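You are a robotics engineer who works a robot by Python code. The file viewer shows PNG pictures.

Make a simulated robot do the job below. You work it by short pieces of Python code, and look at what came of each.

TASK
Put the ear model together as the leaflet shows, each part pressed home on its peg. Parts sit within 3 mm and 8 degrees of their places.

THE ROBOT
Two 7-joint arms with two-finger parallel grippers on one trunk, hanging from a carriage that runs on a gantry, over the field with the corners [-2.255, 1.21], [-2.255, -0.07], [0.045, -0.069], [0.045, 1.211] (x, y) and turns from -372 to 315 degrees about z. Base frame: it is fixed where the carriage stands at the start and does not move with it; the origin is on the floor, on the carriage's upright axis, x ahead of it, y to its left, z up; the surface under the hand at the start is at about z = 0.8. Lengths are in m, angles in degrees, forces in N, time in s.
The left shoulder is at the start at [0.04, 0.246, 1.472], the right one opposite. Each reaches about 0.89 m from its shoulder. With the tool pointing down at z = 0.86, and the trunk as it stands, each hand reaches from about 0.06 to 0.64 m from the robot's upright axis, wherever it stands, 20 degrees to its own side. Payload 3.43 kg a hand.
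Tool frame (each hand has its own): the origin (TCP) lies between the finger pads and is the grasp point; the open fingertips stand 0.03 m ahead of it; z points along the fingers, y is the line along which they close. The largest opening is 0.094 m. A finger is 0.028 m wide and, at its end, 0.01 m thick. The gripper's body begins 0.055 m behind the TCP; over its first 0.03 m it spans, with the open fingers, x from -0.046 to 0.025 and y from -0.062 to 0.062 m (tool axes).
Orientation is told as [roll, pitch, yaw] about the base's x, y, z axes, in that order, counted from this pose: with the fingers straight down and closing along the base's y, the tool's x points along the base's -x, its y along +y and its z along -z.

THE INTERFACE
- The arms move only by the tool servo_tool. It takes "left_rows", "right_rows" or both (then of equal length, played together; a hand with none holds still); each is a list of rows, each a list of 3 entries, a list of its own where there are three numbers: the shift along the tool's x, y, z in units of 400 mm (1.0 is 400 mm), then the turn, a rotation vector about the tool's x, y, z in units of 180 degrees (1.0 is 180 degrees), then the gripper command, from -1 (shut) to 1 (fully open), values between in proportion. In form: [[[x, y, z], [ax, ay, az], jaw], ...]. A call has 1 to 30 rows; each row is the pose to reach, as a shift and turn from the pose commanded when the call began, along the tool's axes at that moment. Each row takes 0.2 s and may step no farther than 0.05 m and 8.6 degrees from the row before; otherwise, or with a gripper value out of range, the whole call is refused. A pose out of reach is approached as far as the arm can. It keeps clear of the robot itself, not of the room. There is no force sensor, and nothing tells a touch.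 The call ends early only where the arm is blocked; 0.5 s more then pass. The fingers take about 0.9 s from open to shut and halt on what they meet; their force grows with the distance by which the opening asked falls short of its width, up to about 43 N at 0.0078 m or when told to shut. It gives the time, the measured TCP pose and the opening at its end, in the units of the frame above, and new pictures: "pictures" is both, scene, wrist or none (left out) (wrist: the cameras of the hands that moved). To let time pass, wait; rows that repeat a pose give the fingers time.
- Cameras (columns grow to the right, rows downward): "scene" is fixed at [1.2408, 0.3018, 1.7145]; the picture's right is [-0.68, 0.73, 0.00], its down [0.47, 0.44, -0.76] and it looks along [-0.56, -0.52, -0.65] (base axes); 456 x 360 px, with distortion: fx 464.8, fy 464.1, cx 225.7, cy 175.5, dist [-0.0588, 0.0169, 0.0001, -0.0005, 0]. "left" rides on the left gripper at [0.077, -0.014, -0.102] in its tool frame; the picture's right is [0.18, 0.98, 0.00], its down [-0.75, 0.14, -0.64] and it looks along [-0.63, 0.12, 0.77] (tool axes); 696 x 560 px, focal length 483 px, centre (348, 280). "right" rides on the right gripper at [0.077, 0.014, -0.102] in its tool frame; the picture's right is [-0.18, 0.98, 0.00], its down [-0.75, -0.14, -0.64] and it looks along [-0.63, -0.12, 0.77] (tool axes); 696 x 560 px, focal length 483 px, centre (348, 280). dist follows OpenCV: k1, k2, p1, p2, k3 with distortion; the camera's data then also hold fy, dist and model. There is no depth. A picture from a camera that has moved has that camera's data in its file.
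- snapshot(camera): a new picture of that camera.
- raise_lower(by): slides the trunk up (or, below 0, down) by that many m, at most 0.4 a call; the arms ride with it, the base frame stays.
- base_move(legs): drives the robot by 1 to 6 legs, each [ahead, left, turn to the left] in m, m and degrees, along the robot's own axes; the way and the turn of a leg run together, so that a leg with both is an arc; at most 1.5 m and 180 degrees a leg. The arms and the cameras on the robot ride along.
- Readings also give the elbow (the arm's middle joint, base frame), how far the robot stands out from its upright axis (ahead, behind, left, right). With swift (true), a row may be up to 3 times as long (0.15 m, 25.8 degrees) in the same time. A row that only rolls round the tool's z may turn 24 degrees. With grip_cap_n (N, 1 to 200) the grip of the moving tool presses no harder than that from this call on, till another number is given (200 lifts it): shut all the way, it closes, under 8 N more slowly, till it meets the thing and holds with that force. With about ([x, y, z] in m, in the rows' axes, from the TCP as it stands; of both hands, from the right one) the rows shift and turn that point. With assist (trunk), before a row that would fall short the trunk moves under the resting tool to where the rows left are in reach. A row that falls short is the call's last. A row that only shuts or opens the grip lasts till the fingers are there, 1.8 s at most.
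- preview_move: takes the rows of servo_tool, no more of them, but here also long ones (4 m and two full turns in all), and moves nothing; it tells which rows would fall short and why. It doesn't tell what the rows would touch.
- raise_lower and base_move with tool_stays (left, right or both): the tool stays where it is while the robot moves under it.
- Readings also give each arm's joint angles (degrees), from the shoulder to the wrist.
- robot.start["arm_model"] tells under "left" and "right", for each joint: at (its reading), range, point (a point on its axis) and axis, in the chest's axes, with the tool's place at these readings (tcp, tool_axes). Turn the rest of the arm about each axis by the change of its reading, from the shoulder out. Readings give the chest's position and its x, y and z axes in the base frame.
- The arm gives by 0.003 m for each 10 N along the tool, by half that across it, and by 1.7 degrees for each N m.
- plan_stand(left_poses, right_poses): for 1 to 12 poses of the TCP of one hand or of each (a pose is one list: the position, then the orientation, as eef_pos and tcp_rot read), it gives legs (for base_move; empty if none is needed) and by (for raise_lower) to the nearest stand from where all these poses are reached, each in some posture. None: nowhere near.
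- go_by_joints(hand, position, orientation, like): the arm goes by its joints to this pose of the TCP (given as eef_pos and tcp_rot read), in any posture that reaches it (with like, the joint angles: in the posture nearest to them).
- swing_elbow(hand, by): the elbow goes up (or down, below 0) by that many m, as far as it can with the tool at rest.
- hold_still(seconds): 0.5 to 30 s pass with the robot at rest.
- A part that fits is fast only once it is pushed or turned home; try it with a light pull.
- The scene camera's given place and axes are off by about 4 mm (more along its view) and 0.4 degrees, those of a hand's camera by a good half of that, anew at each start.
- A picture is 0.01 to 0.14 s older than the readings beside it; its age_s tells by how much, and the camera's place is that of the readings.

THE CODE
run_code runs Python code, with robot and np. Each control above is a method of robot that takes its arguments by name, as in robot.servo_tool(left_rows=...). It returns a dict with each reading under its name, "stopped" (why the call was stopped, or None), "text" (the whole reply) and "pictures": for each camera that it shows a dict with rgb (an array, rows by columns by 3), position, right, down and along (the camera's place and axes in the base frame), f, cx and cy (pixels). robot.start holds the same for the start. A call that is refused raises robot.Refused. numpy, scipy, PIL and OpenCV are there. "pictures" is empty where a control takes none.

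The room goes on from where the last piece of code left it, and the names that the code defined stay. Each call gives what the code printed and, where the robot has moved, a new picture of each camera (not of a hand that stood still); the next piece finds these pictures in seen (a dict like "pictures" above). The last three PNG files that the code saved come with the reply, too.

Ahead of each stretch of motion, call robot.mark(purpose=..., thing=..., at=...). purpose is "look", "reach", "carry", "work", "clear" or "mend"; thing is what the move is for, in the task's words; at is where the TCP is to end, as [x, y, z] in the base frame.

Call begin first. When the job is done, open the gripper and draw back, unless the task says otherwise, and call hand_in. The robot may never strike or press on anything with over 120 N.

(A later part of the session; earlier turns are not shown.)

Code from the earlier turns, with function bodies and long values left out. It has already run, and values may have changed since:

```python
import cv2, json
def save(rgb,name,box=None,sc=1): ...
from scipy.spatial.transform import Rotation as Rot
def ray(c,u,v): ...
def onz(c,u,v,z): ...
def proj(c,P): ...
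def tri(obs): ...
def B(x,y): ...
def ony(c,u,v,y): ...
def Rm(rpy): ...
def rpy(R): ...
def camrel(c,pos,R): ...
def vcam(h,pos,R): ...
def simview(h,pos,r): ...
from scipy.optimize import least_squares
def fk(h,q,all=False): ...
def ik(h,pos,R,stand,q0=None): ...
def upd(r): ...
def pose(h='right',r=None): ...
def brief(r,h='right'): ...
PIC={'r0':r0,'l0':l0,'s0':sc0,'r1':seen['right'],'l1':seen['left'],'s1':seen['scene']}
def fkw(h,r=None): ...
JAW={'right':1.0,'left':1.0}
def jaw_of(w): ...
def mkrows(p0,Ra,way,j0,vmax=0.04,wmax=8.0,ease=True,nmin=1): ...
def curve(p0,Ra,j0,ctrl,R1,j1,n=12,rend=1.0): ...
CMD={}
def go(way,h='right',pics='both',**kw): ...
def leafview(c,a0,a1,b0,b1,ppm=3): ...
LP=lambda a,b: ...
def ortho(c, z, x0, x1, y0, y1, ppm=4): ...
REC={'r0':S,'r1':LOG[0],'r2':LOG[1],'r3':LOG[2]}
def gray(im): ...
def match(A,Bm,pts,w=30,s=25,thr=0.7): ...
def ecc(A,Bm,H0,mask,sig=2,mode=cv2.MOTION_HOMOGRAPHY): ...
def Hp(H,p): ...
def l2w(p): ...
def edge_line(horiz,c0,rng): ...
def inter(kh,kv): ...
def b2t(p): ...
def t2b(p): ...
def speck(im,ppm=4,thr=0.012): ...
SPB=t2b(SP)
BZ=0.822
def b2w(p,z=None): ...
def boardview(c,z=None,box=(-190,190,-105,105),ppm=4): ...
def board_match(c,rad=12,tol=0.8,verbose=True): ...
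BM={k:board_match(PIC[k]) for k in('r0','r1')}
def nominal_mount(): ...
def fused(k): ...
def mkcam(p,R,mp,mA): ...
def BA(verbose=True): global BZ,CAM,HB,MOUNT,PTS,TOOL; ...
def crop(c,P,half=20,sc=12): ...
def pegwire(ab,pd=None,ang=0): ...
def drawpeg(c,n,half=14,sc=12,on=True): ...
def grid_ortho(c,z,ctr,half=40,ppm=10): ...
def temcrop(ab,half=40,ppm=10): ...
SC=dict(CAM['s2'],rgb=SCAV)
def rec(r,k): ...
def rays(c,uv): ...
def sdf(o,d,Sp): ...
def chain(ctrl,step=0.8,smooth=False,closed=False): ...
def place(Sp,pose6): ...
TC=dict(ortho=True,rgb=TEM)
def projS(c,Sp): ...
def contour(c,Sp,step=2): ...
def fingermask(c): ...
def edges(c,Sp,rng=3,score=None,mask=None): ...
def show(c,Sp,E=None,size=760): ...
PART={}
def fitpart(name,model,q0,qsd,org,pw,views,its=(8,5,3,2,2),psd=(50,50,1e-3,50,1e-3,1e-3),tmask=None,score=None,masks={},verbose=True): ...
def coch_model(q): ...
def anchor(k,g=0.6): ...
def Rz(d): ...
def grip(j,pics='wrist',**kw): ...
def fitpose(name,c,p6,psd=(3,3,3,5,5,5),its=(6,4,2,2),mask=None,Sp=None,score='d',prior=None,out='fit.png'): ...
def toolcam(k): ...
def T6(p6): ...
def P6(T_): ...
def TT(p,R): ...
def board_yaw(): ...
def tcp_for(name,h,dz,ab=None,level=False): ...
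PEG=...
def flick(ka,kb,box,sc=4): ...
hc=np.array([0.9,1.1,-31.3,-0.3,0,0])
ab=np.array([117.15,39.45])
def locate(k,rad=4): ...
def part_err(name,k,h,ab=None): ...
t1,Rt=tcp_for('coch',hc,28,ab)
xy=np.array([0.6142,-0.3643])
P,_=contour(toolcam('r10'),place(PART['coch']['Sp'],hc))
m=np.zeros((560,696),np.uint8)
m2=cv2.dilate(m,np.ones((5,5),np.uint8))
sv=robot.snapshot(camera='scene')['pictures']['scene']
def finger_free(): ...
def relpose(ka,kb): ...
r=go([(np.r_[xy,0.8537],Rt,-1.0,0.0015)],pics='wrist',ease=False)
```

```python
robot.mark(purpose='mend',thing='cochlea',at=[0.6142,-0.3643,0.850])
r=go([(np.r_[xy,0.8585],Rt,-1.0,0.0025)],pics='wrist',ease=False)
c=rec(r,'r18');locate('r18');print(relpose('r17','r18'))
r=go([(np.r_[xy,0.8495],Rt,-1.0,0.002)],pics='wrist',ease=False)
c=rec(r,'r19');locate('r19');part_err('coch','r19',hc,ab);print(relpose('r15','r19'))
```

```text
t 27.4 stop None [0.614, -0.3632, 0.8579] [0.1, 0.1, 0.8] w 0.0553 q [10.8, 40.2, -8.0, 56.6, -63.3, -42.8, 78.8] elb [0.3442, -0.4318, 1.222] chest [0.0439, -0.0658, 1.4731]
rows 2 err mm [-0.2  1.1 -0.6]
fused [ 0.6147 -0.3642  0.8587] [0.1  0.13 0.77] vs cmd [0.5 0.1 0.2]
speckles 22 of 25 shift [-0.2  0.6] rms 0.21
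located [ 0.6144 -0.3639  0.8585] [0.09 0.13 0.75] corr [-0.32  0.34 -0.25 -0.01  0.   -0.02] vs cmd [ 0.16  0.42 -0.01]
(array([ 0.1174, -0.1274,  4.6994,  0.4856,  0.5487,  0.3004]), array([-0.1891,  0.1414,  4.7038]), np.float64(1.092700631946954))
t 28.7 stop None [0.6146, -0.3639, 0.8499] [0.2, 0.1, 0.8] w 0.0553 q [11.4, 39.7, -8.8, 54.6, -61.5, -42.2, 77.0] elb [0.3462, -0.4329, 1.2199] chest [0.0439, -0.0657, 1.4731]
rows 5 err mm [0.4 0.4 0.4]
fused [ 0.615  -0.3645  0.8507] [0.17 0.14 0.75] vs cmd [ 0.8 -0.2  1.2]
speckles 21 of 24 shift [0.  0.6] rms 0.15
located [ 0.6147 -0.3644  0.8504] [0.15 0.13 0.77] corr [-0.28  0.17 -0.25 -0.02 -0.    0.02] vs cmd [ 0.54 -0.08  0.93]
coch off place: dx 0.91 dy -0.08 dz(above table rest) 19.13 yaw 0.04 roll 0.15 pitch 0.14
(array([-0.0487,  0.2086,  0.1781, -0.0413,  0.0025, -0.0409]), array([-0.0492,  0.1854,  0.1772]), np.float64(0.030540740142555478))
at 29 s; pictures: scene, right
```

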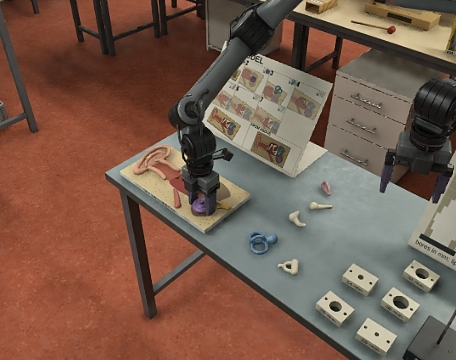

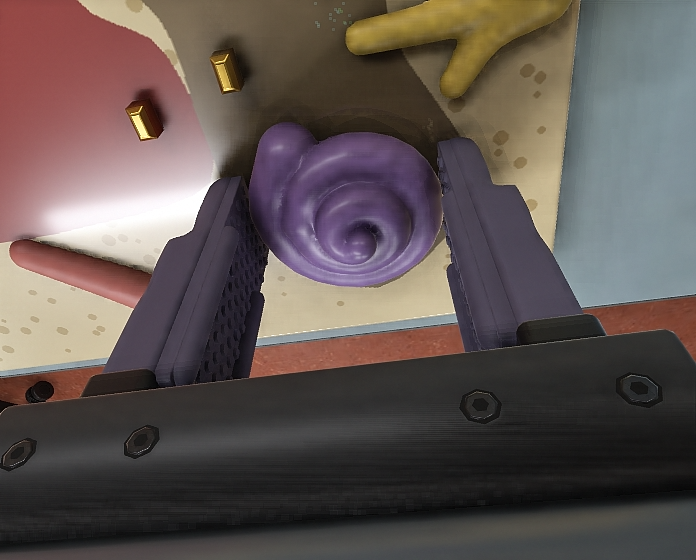

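```python
ims=[]
for z in(0.818,0.821,0.824):
    ims.append(np.hstack([grid_ortho(CAM[k],z,[0.4143,-0.3731],20,10) for k in('r0','r4','r5')]))
save(np.vstack(ims),'a.png')
```

```text
at 29 s; pictures: a.png
```

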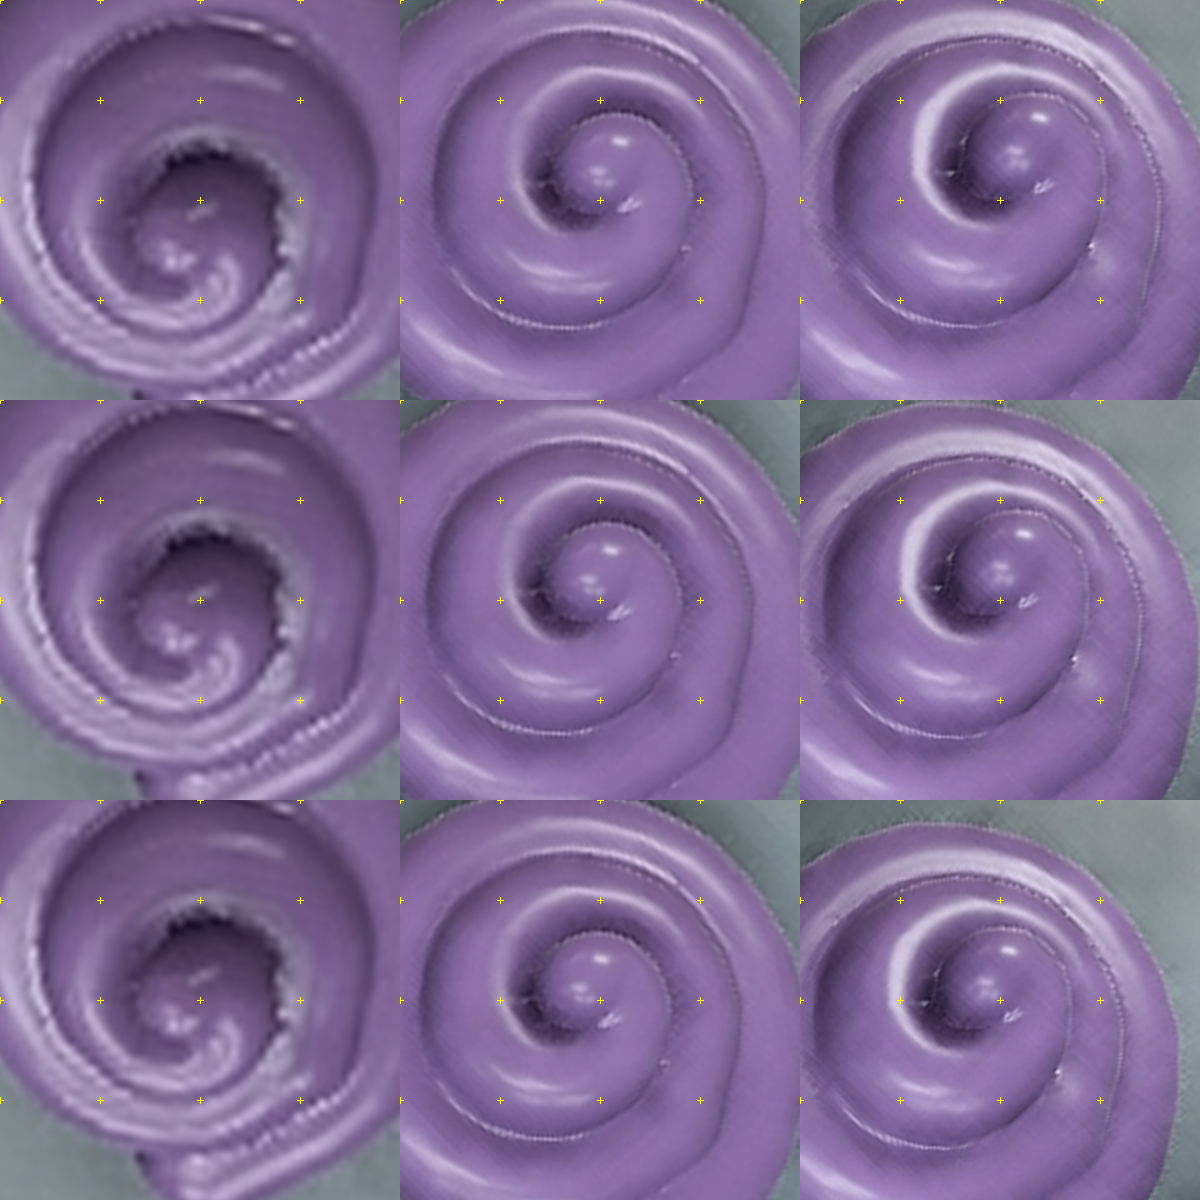

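```python
def seq(steps,pics='wrist',**kw):
    """steps: list of ('m', way, opts) or ('j', jaw); one call"""
    p0,Ra=CMD['right'];p,R,j=p0,Ra,JAW['right'];rows=[]
    for st in steps:
        if st[0]=='j':
            j=st[1];rows.append([list(map(float,Ra.T@(p-p0)/0.4)),list(map(float,Rot.from_matrix(Ra.T@R).as_rotvec()/np.pi)),float(j)])
        else:
            for a,b,jj in mkrows(p,R,st[1],j,**(st[2] if len(st)>2 else {})):
                pp=p+R@np.array(a)*0.4;RR=R@Rot.from_rotvec(np.array(b)*np.pi).as_matrix()
                rows.append([list(map(float,Ra.T@(pp-p0)/0.4)),list(map(float,Rot.from_matrix(Ra.T@RR).as_rotvec()/np.pi)),jj])
            p,R,j=np.array(st[1][-1][0],float),st[1][-1][1],st[1][-1][2]
    assert len(rows)<=30,len(rows)
    r=upd(robot.servo_tool(right_rows=rows,pictures=pics,**kw));CMD['right']=(p,R);JAW['right']=j
    brief(r);print('rows',len(rows),'err mm',((pose()[0]-p)*1000).round(1))
    if r['stopped']: print(r['text'])
    return r
robot.mark(purpose='work',thing='cochlea',at=[0.6142,-0.3635,0.879])
jo=jaw_of(0.066);top=np.array([0.6142,-0.3635,0.889])
r=seq([('j',jo),('m',[(top,Rt,jo,0.02)]),('j',-1.0),('m',[(top-[0,0,0.007],Rt,-1.0,0.007),(top-[0,0,0.017],Rt,-1.0,0.004)],dict(ease=False))])
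c=rec(r,'r20');locate('r20')
```

```text
t 32.4 stop None [0.6164, -0.3641, 0.8789] [0.3, 0.3, 0.9] w 0.0002 q [10.2, 41.1, -6.2, 60.0, -67.7, -43.8, 82.4] elb [0.3438, -0.4399, 1.2248] chest [0.0439, -0.066, 1.4735]
rows 9 err mm [ 2.2 -0.6  6.9]
fused [ 0.6161 -0.3637  0.8782] [0.29 0.29 0.91] vs cmd [ 1.9 -0.2  6.2]
speckles 39 of 39 shift [0.1 0.9] rms 0.15
located [ 0.6152 -0.3638  0.8783] [0.27 0.31 0.83] corr [-0.9  -0.09  0.16 -0.02  0.02 -0.08] vs cmd [ 0.98 -0.29  6.32]
at 32 s; pictures: scene, right
```

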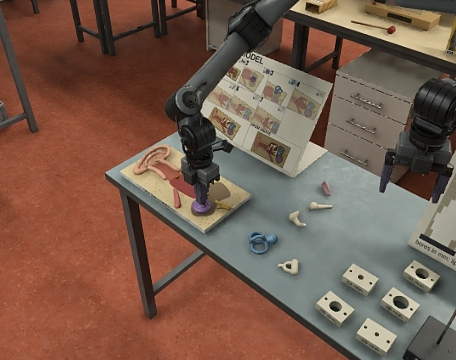

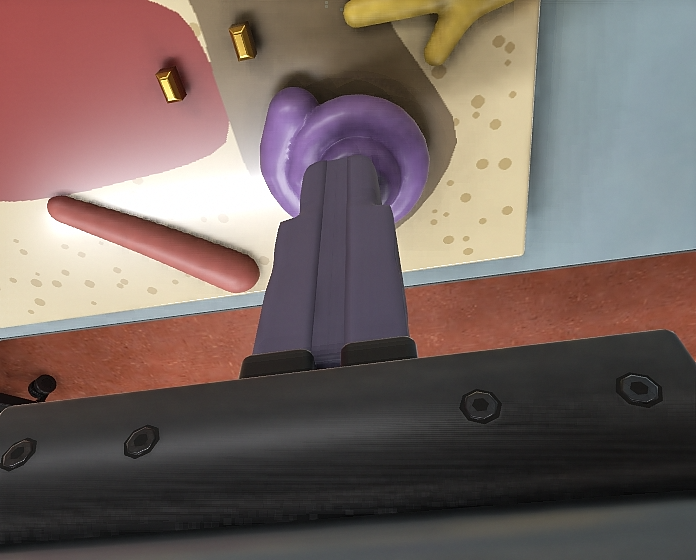

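```python
r=go([(np.array([0.6142,-0.3635,0.8645]),Rt,-1.0,0.003)],pics='wrist',ease=False)
c=rec(r,'r21');locate('r21');print(relpose('r20','r21'))
o=b2w(PART['coch']['org'])[0]*1000;wp=np.array([o[0],o[1],820,board_yaw(),0,0])
nofing=lambda E:(np.abs(E[:,0]-340)>62)|(E[:,1]<150)
for k in('r20','r21'): print(fitpose('coch',CAM[k],wp,psd=(3,3,3,5,.3,.3),mask=nofing)-wp)
```

```text
t 33.2 stop None [0.6166, -0.3643, 0.8788] [0.6, 0.6, 0.9] w 0.0002 q [10.6, 41.0, -6.1, 59.3, -68.0, -43.6, 82.1] elb [0.3451, -0.44, 1.2229] chest [0.0439, -0.0663, 1.4735]
rows 3 err mm [ 2.4 -0.8 14.3]
fused [ 0.6158 -0.364   0.8782] [0.57 0.61 0.9 ] vs cmd [ 1.6 -0.5 13.7]
speckles 39 of 42 shift [0.2 0.5] rms 0.16
located [ 0.6154 -0.364   0.8782] [0.53 0.63 0.88] corr [-0.41 -0.01  0.02 -0.04  0.01 -0.03] vs cmd [ 1.15 -0.48 13.7 ]
(array([ 0.2105, -0.2329, -0.0906,  0.2772,  0.352 ,  0.0641]), array([ 0.0168, -0.0807, -0.088 ]), np.float64(0.03278254103413758))
coch pose [ 614.79 -363.08  820.07   -0.37   -1.01   -0.07] n 172 med mm 0.074
[ 0.2864  0.1728  0.0654 -0.8058 -1.0058 -0.0703]
coch pose [ 614.79 -363.04  820.1    -0.25   -0.87   -0.12] n 171 med mm 0.085
[ 0.2872  0.2214  0.1048 -0.6918 -0.8656 -0.1182]
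at 33 s; pictures: scene, fit.png
```

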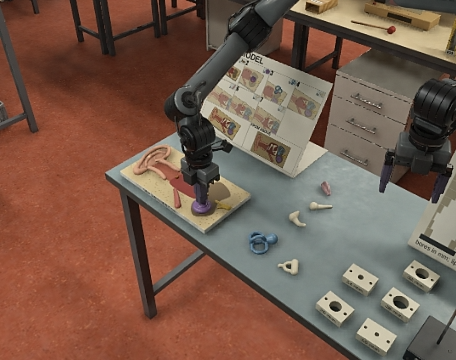

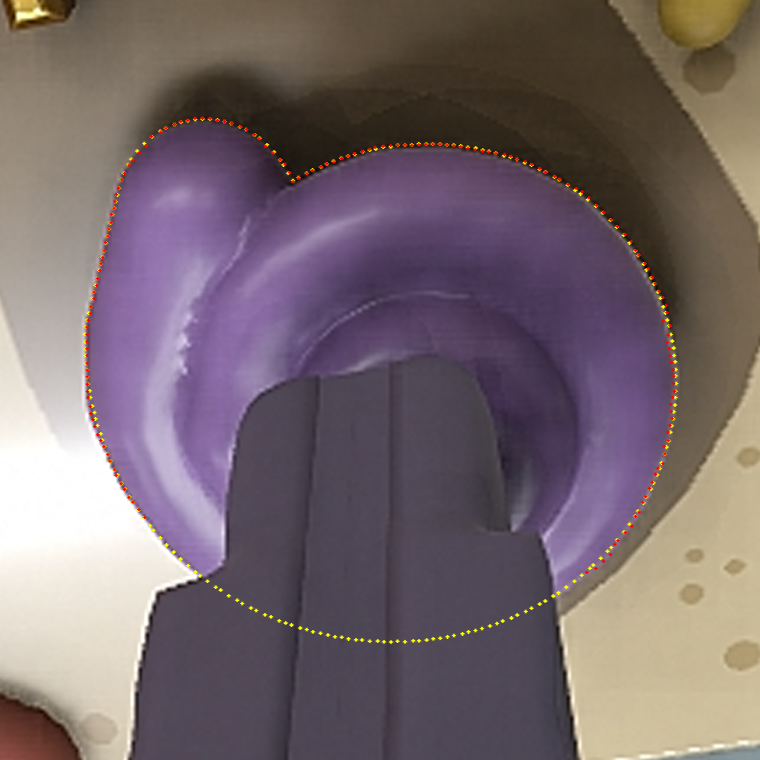

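```python
r=seq([('m',[(np.array([0.6142,-0.3643,0.884]),Rt,-1.0,0.012)],dict(ease=False)),('j',jo),('m',[(np.array([0.6142,-0.3643,0.8515]),Rt,jo,0.015)]),('j',-1.0)])
c=rec(r,'r22');locate('r22')
r=go([(np.array([0.6142,-0.3643,0.8527]),Rt,-1.0,0.002)],pics='wrist',ease=False)
c=rec(r,'r23');locate('r23');print(relpose('r22','r23'))
H,cc=ecc(PIC['r22']['rgb'],PIC['r23']['rgb'],np.eye(3),m2,0.8,cv2.MOTION_AFFINE);print(H,cc)
flick('r22','r23',(100,0,600,360),2.5)
```

```text
t 36.7 stop None [0.6162, -0.3642, 0.8526] [0.0, 0.2, 0.8] w 0.0555 q [11.5, 39.7, -8.7, 54.8, -61.9, -42.5, 77.2] elb [0.3471, -0.4312, 1.2184] chest [0.0439, -0.0658, 1.4731]
rows 8 err mm [2.  0.1 1.1]
fused [ 0.6158 -0.3643  0.8525] [0.02 0.18 0.84] vs cmd [1.6 0.  1. ]
speckles 21 of 23 shift [0.2 0.5] rms 0.19
located [ 0.6155 -0.3644  0.8524] [0.04 0.18 0.79] corr [-0.36 -0.09 -0.17  0.02  0.01 -0.04] vs cmd [ 1.26 -0.06  0.88]
t 37.1 stop None [0.6162, -0.3642, 0.8526] [0.0, 0.2, 0.8] w 0.0555 q [11.5, 39.7, -8.7, 54.9, -61.9, -42.5, 77.3] elb [0.3478, -0.4289, 1.2196] chest [0.044, -0.0658, 1.473]
rows 1 err mm [ 2.   0.1 -0.1]
fused [ 0.616  -0.364   0.8527] [0.03 0.14 0.82] vs cmd [1.8 0.3 0. ]
speckles 21 of 25 shift [0.5 0.8] rms 0.16
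located [ 0.6155 -0.3643  0.8524] [0.04 0.15 0.79] corr [-0.56 -0.32 -0.36  0.01  0.01 -0.03] vs cmd [ 1.26 -0.05 -0.35]
(array([ 0.0121,  0.0065, -0.0136, -0.0107,  0.0143, -0.0014]), array([ 0.0044,  0.0007, -0.014 ]), np.float64(0.01340237923291454))
[[ 1.0003 -0.0005 -0.0009]
 [ 0.0002  0.9999 -0.0506]
 [ 0.      0.      1.    ]] 0.990631221385702
at 37 s; pictures: scene, right, a.png
```

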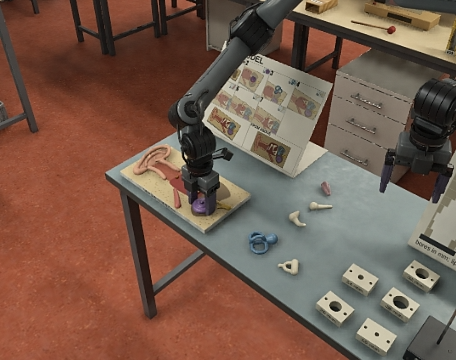

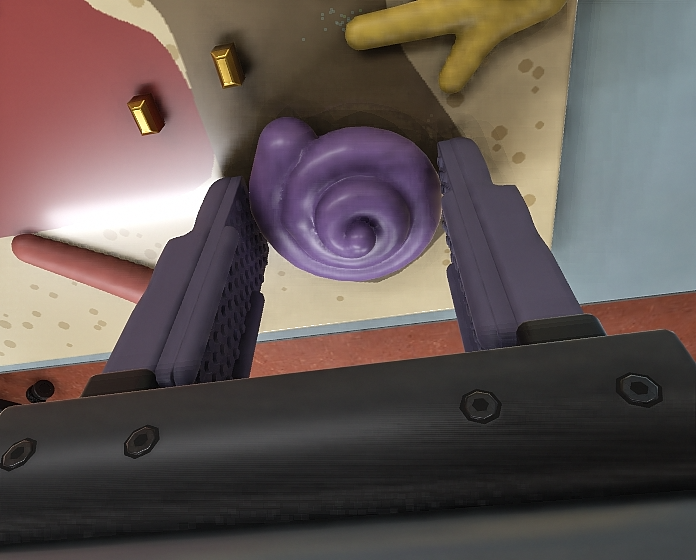

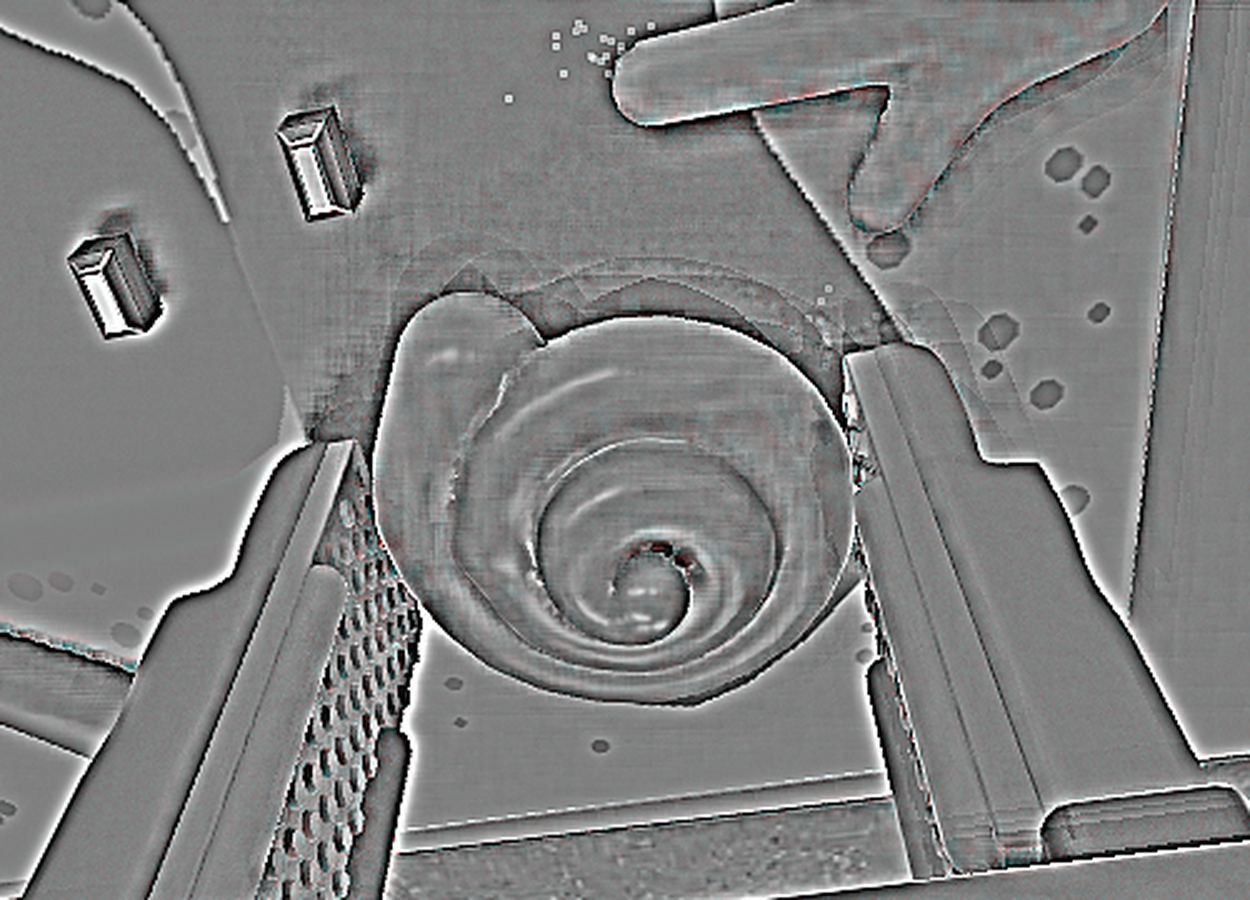

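```python
r=go([(np.array([0.6146,-0.3643,0.8542]),Rt,-1.0,0.002)],pics='wrist',ease=False)
c=rec(r,'r24');locate('r24');print(relpose('r23','r24'))
H,cc=ecc(PIC['r23']['rgb'],PIC['r24']['rgb'],np.eye(3),m2,0.8,cv2.MOTION_AFFINE);print(H,cc)
flick('r23','r24',(100,0,600,360),2.5)
```

```text
t 37.6 stop None [0.6143, -0.365, 0.8536] [0.0, 0.1, 0.8] w 0.0555 q [11.4, 39.8, -8.5, 55.3, -62.3, -42.6, 77.7] elb [0.3457, -0.431, 1.2214] chest [0.044, -0.0658, 1.4731]
rows 1 err mm [-0.3 -0.7 -0.6]
fused [ 0.6157 -0.3645  0.8546] [0.04 0.14 0.8 ] vs cmd [ 1.1 -0.2  0.4]
speckles 23 of 25 shift [-0.1  0.5] rms 0.25
located [ 0.6155 -0.3642  0.8541] [0.05 0.13 0.78] corr [-0.25  0.28 -0.48  0.01 -0.   -0.02] vs cmd [ 0.89  0.11 -0.06]
(array([ 0.0578,  0.1537,  1.7461,  0.0144, -0.0563, -0.    ]), array([0.0886, 0.1616, 1.7471]), np.float64(0.04800764909921895))
[[ 1.0006 -0.0004 -0.1292]
 [-0.0002  0.9996  0.1164]
 [ 0.      0.      1.    ]] 0.9694496145884149
at 38 s; pictures: scene, a.png
```

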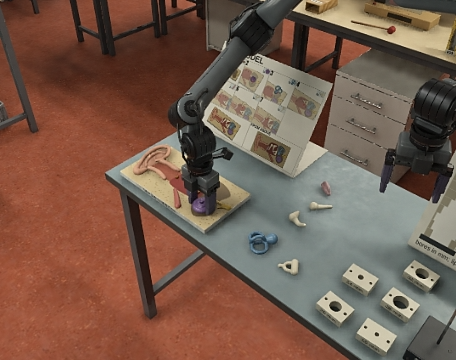

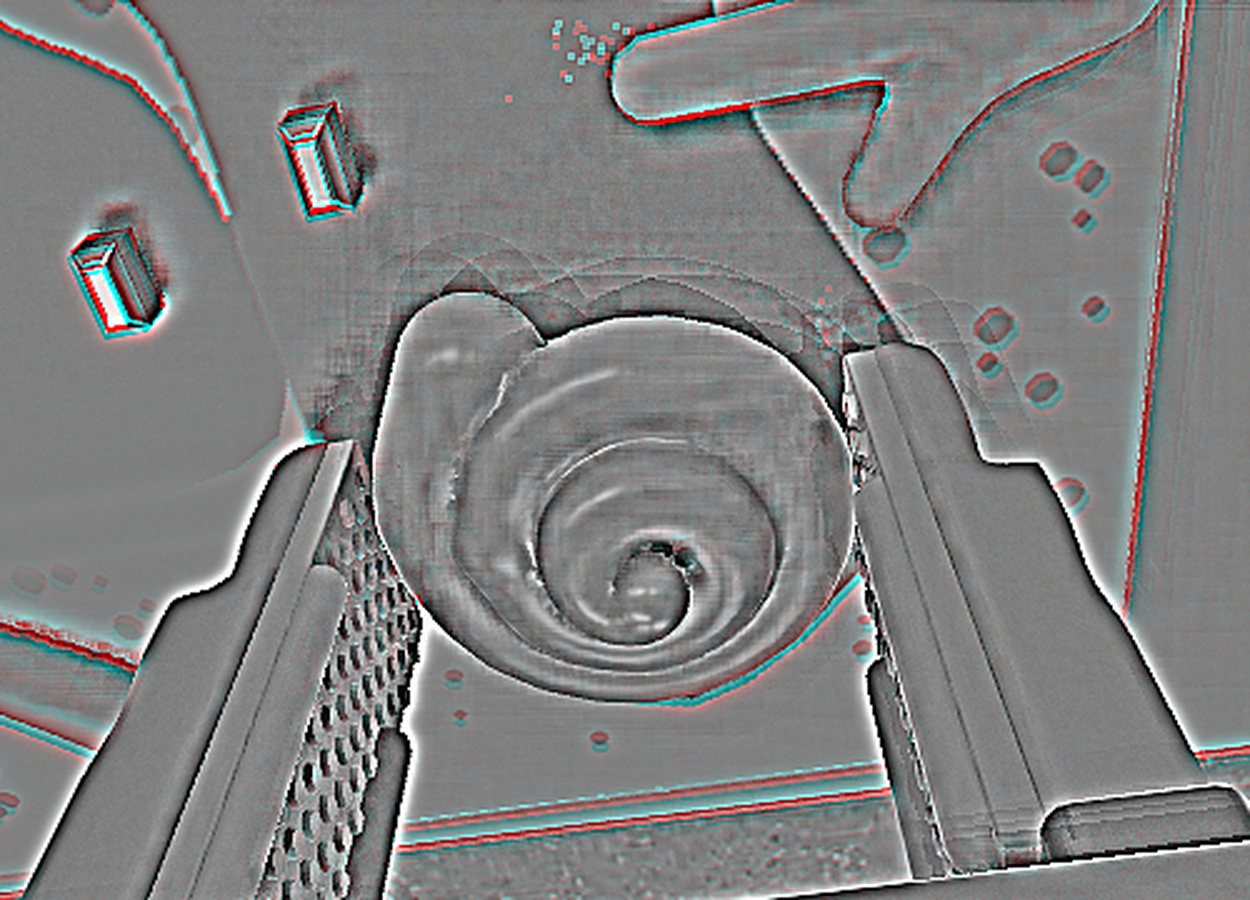

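```python
pcn=onz(CAM['r1'],455,215,0.808);print(pcn)
save(np.hstack([grid_ortho(CAM['r1'],0.808,pcn,50,8),temcrop((103,-27),50,8)]),'a.png')
save(np.hstack([crop(SC,pcn,24,16)[0],crop(SC,[0.612,-0.068,0.81],24,16)[0]]),'b.png')
save(leafview(PIC['r2'],120,330,85,265,7),'c.png')
```

```text
[ 0.5841 -0.1707  0.808 ]
at 38 s; pictures: a.png, b.png, c.png
```

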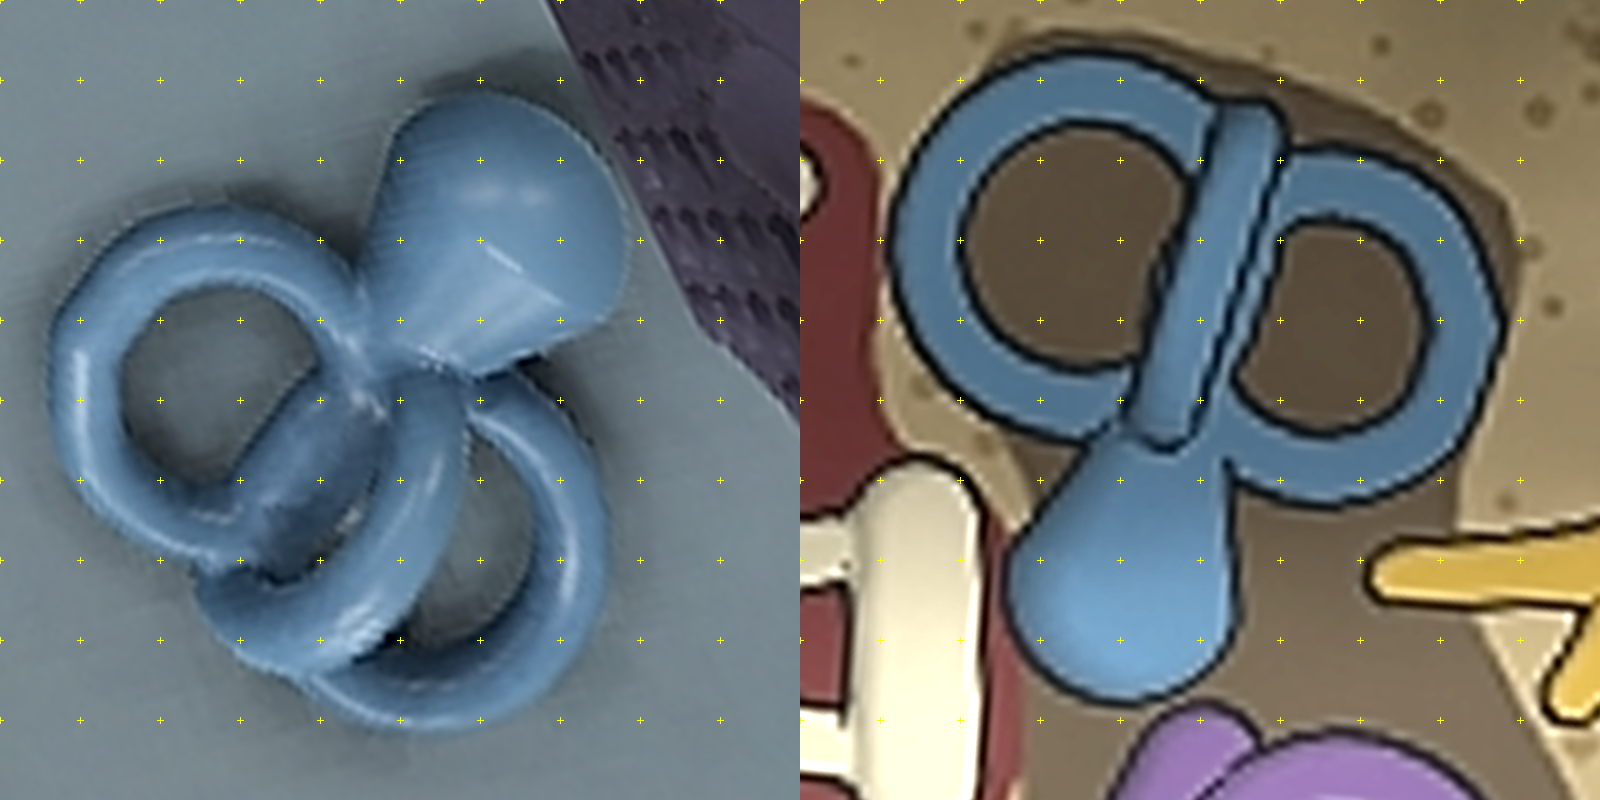

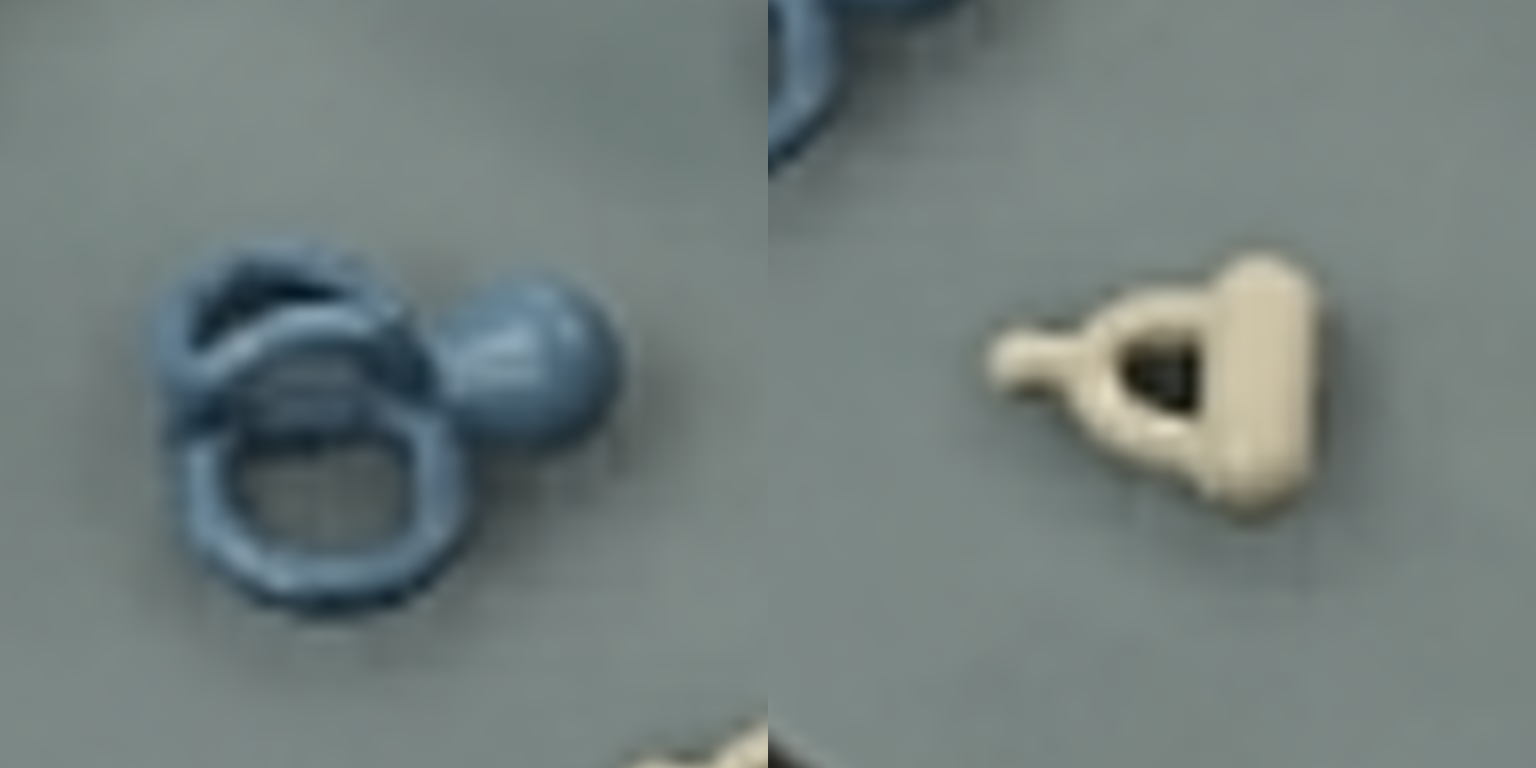

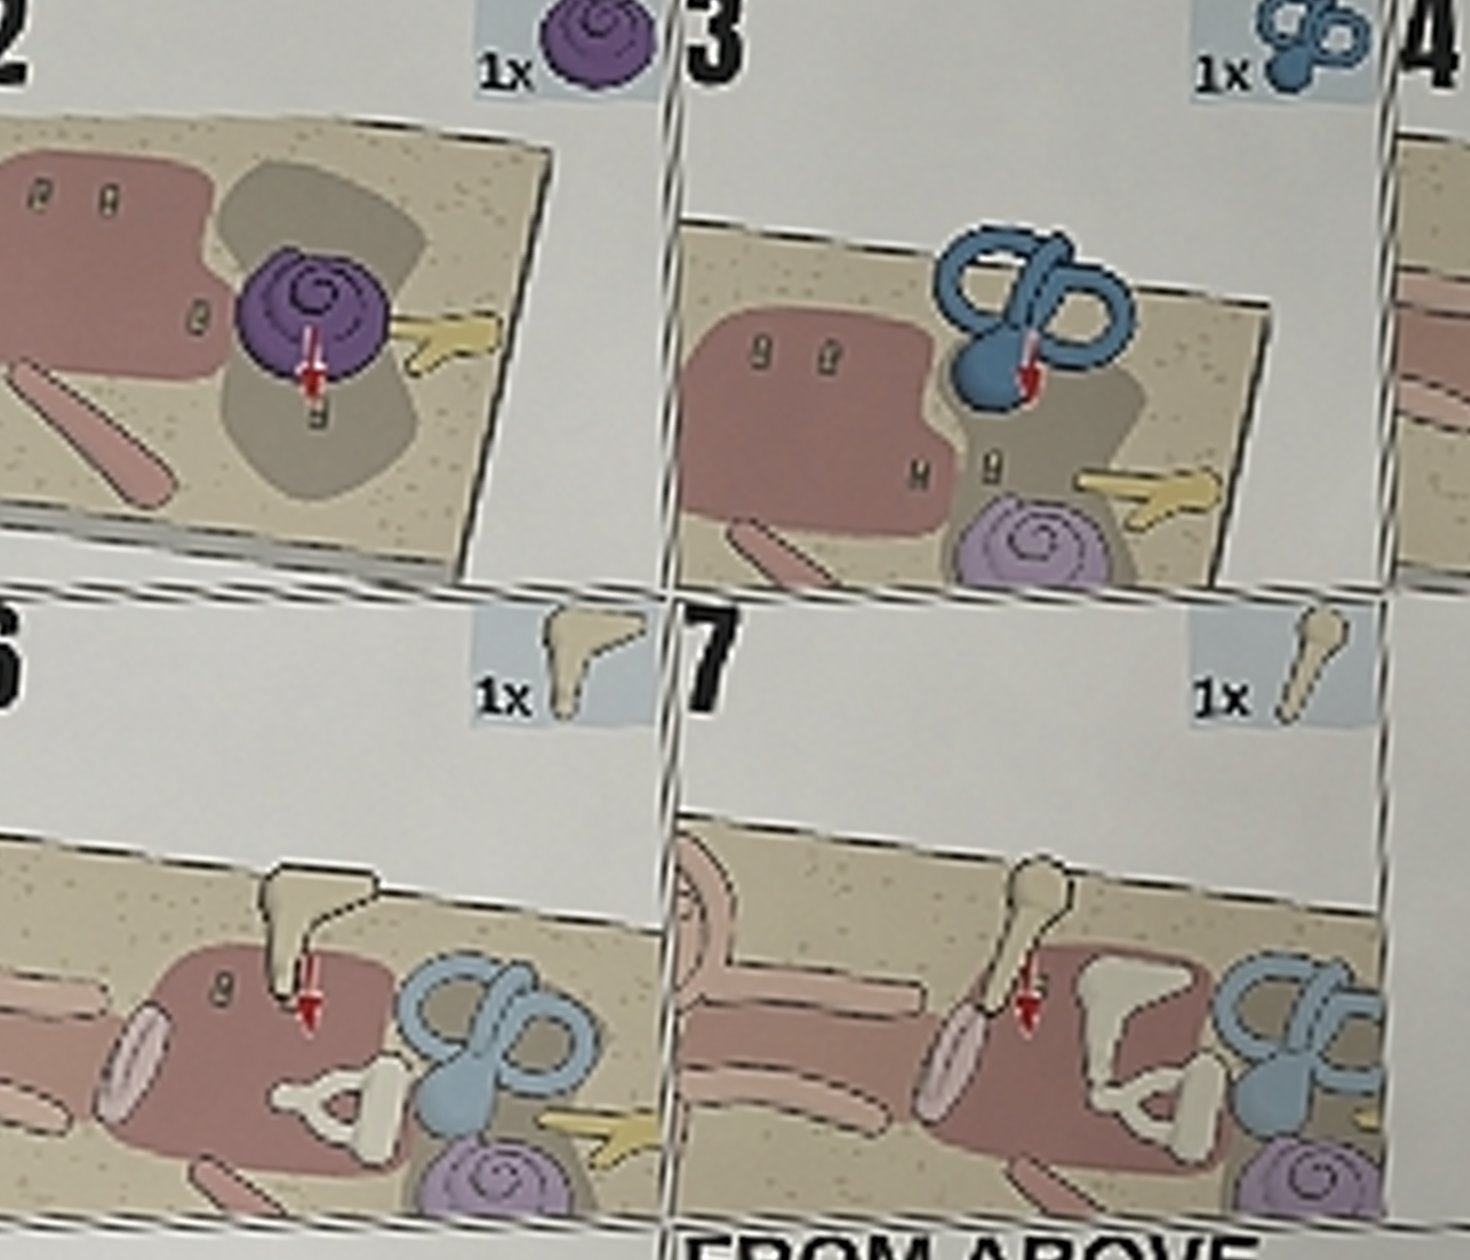

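```python
def ring(cx,cy,cz,Ra,Rb,e2,r,tx,ty,n=72):
    a=np.linspace(0,2*np.pi,n,endpoint=False);x=Ra*np.cos(a);y=Rb*np.sin(a)+e2*np.cos(a)
    return np.c_[cx+x,cy+y,cz+tx*x+ty*y,np.full(n,r)]
def can_model(q):
    vx,vy,vz,vr,nx,ny,nz,nr=q[:8]
    L=ring(*q[8:17]);Rr=ring(*q[17:26])
    ax,ay,az,ang,Ra,Rv,ar,lean=q[26:34]
    a=np.radians(np.linspace(-15,195,64));u=np.array([np.cos(np.radians(ang)),np.sin(np.radians(ang))]);v=np.array([u[1],-u[0]])
    h=Rv*np.sin(a);xy=np.array([ax,ay])+np.outer(Ra*np.cos(a),u)+np.outer(h*lean,v)
    A=np.c_[xy,az+h,np.full(len(a),ar)]
    crus=chain([q[34:38],q[38:42]])
    return np.vstack([chain([[vx,vy,vz,vr],[nx,ny,nz,nr]]),L,Rr,A,crus])
q0=[0,0,12,14.2,-17,5,8,7.5, -43.5,-4.3,5,20,20,0,4.4,0,0, -33.5,25.5,5,18,17,0,4.4,0,0, -40.5,9.5,6,165.5,18,20,4.4,0, -20,5.5,5,5.5,-56,14.5,5,5]
qsd=[1,1,6,1,3,2,5,2, 2,2,4,2,2,1,.5,.1,.1, 2,2,4,2,2,1,.5,.1,.1, 2,2,5,3,2,8,.5,.1, 3,1,3,1,3,1,3,1]
Sp=can_model(np.array(q0,float));pw=np.array([560.5,-158,800,155,0,0])
ims=[show(TC,place(Sp,np.array([-3.6,93.5,0,0,0,0])),size=520),show(CAM['r1'],place(Sp,pw),size=520),show(SC,place(Sp,pw),size=520)]
save(np.hstack(ims),'a.png')
```

```text
at 38 s; pictures: a.png
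```

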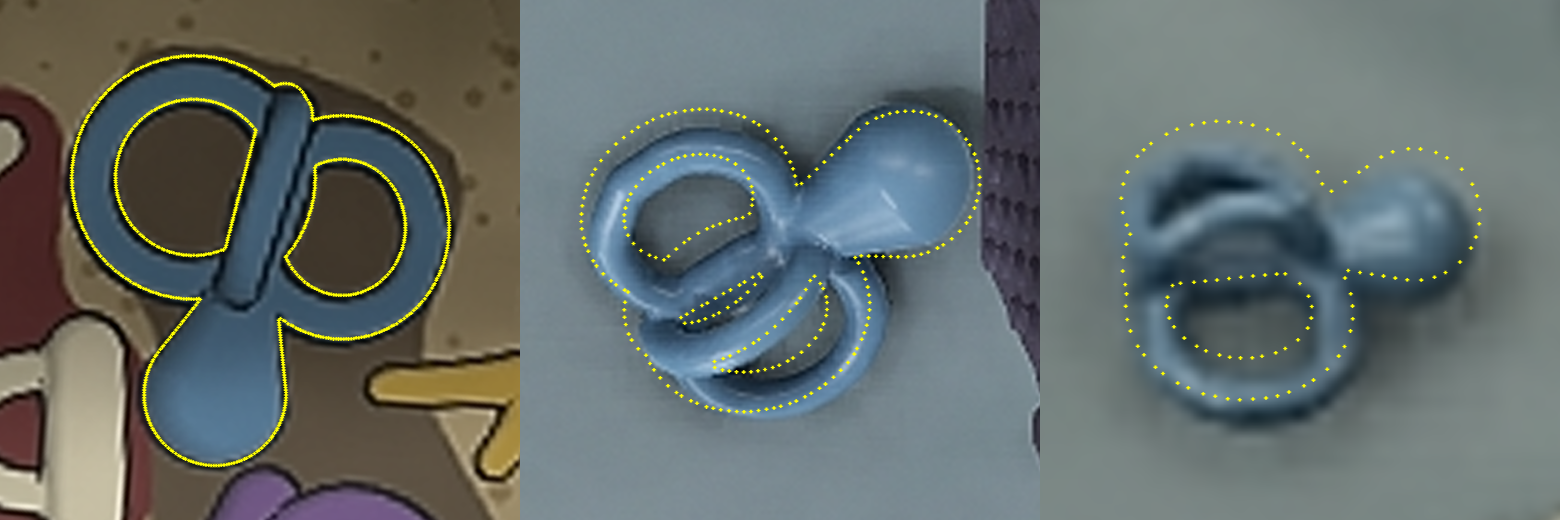

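```python
q0[2]=7.5;q0[6]=6;q0[28]=5;q0[31]=17
P_=fitpart('can',can_model,q0,qsd,(93.5,-3.6),[564,-157,800,156,0,0],['r1','S'],its=(4,4,3,2,2),score=None)
```

```text
can q [  0.24  -0.21   5.97  14.37 -17.01   5.24   5.09   7.6  -42.68  -5.05
   2.56  19.78  19.49  -0.29   4.46   0.    -0.02 -32.52  25.06   2.18
  17.9   17.2   -0.15   4.5   -0.01  -0.02 -39.01   8.55   3.66 160.54
  18.21  24.97   4.5    0.2  -19.84   5.66   1.9    5.91 -56.13  15.5
   3.02   4.73] 
pose [ 562.53 -157.48  800.    161.38   -0.     -0.  ] bias 0.07 {'r1': (240, 0.32), 'S': (107, 0.54), 'T': (815, 0.2), 'p': (49, 0.2)}
at 38 s; pictures: fit.png
```

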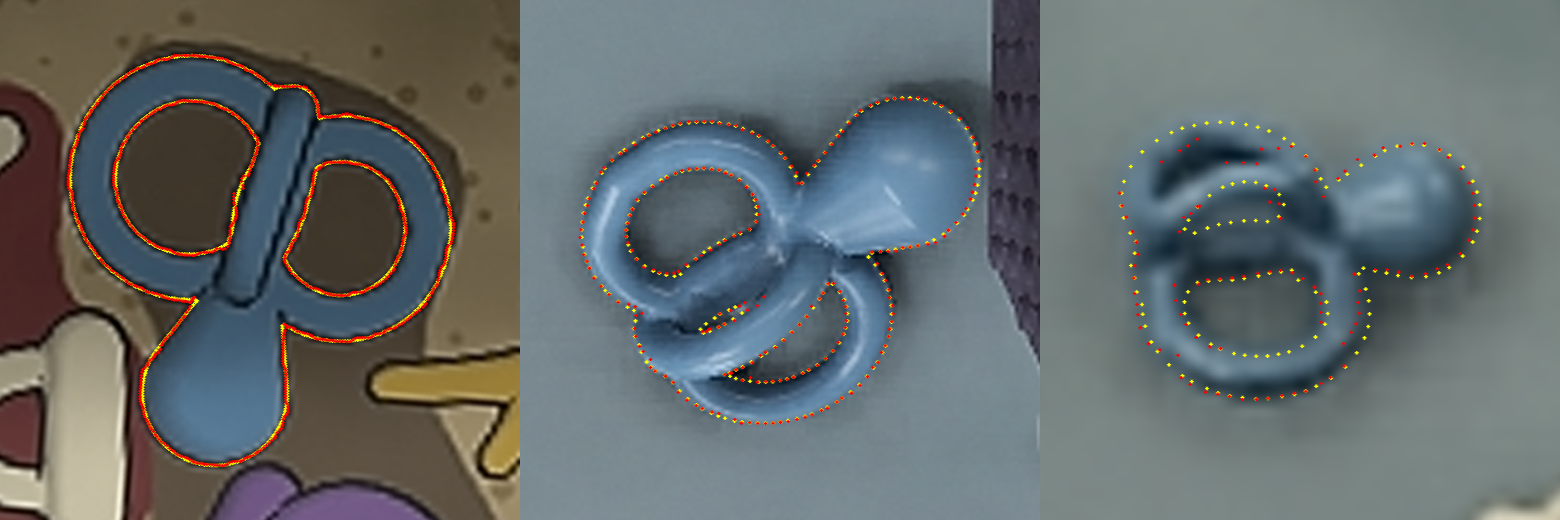

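```python
robot.mark(purpose='work',thing='cochlea',at=[0.6148,-0.3643,0.8524])
xy=np.array([0.6143,-0.3643])
r=go([(np.r_[xy,0.8465],Rt,-1.0,0.003)],pics='wrist',ease=False)
c=rec(r,'r25');locate('r25');print(relpose('r23','r25'))
robot.mark(purpose='clear',thing='cochlea',at=[0.6143,-0.3643,0.895])
p6=PART['can']['pose'];ga=(p6[:3]+Rz(p6[3])@[-39.3,10.2,0])/1000
hov=np.array([ga[0],ga[1],0.905]);Rh=Rm([0,0,163.3+p6[3]-360]);print(hov,rpy(Rh))
up=np.r_[xy,0.888]
r=seq([('m',[(np.r_[xy,0.8510],Rt,-1.0,0.005)],dict(ease=False)),('j',jo),('m',[(up,Rt,jo,0.02)],dict(ease=False))],pics='none')
robot.mark(purpose='reach',thing='semicircular canals',at=[float(ga[0]),float(ga[1]),0.842])
r=go(curve(up,Rt,jo,[up+[0,0.01,0.035],hov+[0,-0.03,0.015],hov],Rh,jaw_of(0.032),n=10))
c=rec(r,'r26')
```

```text
t 38.3 stop None [0.6156, -0.3638, 0.8526] [0.1, 0.3, 0.8] w 0.0555 q [11.8, 39.6, -8.8, 54.3, -62.0, -42.5, 77.0] elb [0.35, -0.4268, 1.2206] chest [0.0439, -0.0659, 1.4734]
rows 3 err mm [1.3 0.5 6.1]
fused [ 0.6156 -0.3644  0.8523] [0.06 0.37 0.88] vs cmd [ 1.3 -0.1  5.8]
speckles 21 of 23 shift [0.3 0.2] rms 0.16
located [ 0.6156 -0.3646  0.8522] [0.06 0.36 0.86] corr [-0.02 -0.17 -0.12  0.   -0.   -0.02] vs cmd [ 1.29 -0.27  5.68]
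(array([ 0.154 , -0.1796, -0.226 , -0.003 ,  0.1661,  0.0517]), array([ 0.0622, -0.1805, -0.2282]), np.float64(0.03162638523406258))
[ 0.5965 -0.1797  0.905 ] [  0.       0.     -35.3153]
t 40.0 stop None [0.6129, -0.3633, 0.8892] [0.0, 0.0, 0.9] w 0.0661 q [9.3, 41.8, -5.0, 62.6, -69.8, -44.4, 84.7] elb [0.3395, -0.4447, 1.2233] chest [0.0439, -0.0657, 1.473]
rows 4 err mm [-1.4  1.   1.2]
t 41.7 stop None [0.5953, -0.1801, 0.9042] [-0.1, -0.2, -35.0] w 0.0316 q [15.9, 22.5, -4.4, 69.2, -77.4, -66.7, 134.3] elb [0.3436, -0.3405, 1.181] chest [0.044, -0.0658, 1.4731]
rows 7 err mm [-1.2 -0.4 -0.8]
fused [ 0.5958 -0.1802  0.9051] [ -0.05  -0.14 -35.04] vs cmd [-0.7 -0.6  0.1]
at 42 s; pictures: scene, right
```

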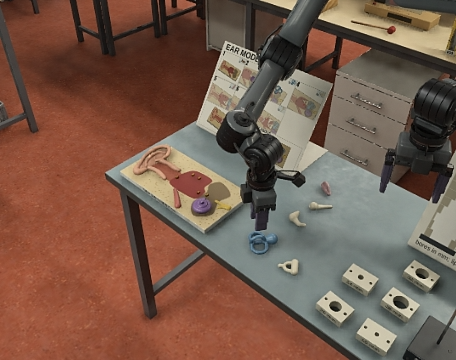

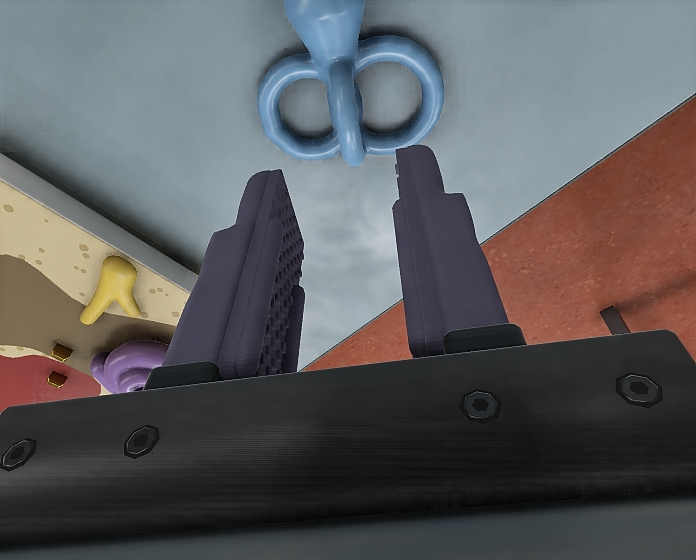

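```python
def fmask(k,grow=2):
    w=REC[k]['right_gripper_width']/2;c=mkcam(np.zeros(3),np.eye(3),MOUNT['p'],MOUNT['A']);m=np.zeros((560,696),np.uint8)
    for s_ in(-1,1):
        for y1,z0,z1 in((0.0115,-0.01,0.030),(0.018,-0.05,0.008)):
            P=[(x,s_*(w+y),z) for x in(-0.0142,0.0142) for y in(-0.0005,y1) for z in(z0,z1)]
            cv2.fillPoly(m,[cv2.convexHull(np.round(proj(c,P)).astype(np.int32))],255)
    cv2.fillPoly(m,[np.array([(0,402),(696,322),(696,560),(0,560)])],255)
    m=cv2.dilate(m,np.ones((2*grow+1,)*2,np.uint8))
    return lambda E:m[np.clip(np.round(E[:,1]).astype(int),0,559),np.clip(np.round(E[:,0]).astype(int),0,695)]==0
BM['r26']=board_match(CAM['r26'],rad=4);locate('r26')
q1=PART['can']['q'].copy();q1[26:34]=[-39.3,10.2,5,163.3,18,22,4.5,0];qsd=np.array(qsd,float);qsd[33]=0.01;qsd[27]=0.5;qsd[29]=1
P_=fitpart('can',can_model,q1,qsd,(93.5,-3.6),PART['can']['pose'],['r26','r1'],its=(5,4,3,2,2),masks={'r26':fmask('r26')})
```

```text
speckles 12 of 16 shift [ 0.8 -0.4] rms 0.21
speckles 12 of 16 shift [ 0.8 -0.4] rms 0.21
located [ 0.5962 -0.1805  0.9056] [ -0.07  -0.16 -35.03] corr [ 0.38 -0.27  0.58 -0.03 -0.01  0.01] vs cmd [-0.3  -0.82  0.63]
code21:48: RuntimeWarning: invalid value encountered in log
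  L=np.log(prof+12);D=(np.roll(L,-2,1)-np.roll(L,2,1))
can q [  0.24  -0.21   6.28  14.41 -17.04   5.     4.93   7.74 -42.67  -5.03
   3.09  19.79  19.6   -0.2    4.5   -0.01  -0.01 -32.53  25.06   2.79
  17.9   17.4    0.04   4.54  -0.01   0.03 -38.11  10.21   6.09 162.97
  18.54  18.33   4.55  -0.   -19.87   6.15   2.85   6.13 -56.2   15.48
   4.96   4.78] 
pose [ 562.28 -157.55  800.    161.27   -0.     -0.  ] bias 0.03 {'r26': (429, 0.22), 'r1': (244, 0.3), 'T': (818, 0.23), 'p': (49, 0.06)}
at 42 s; pictures: fit.png
```

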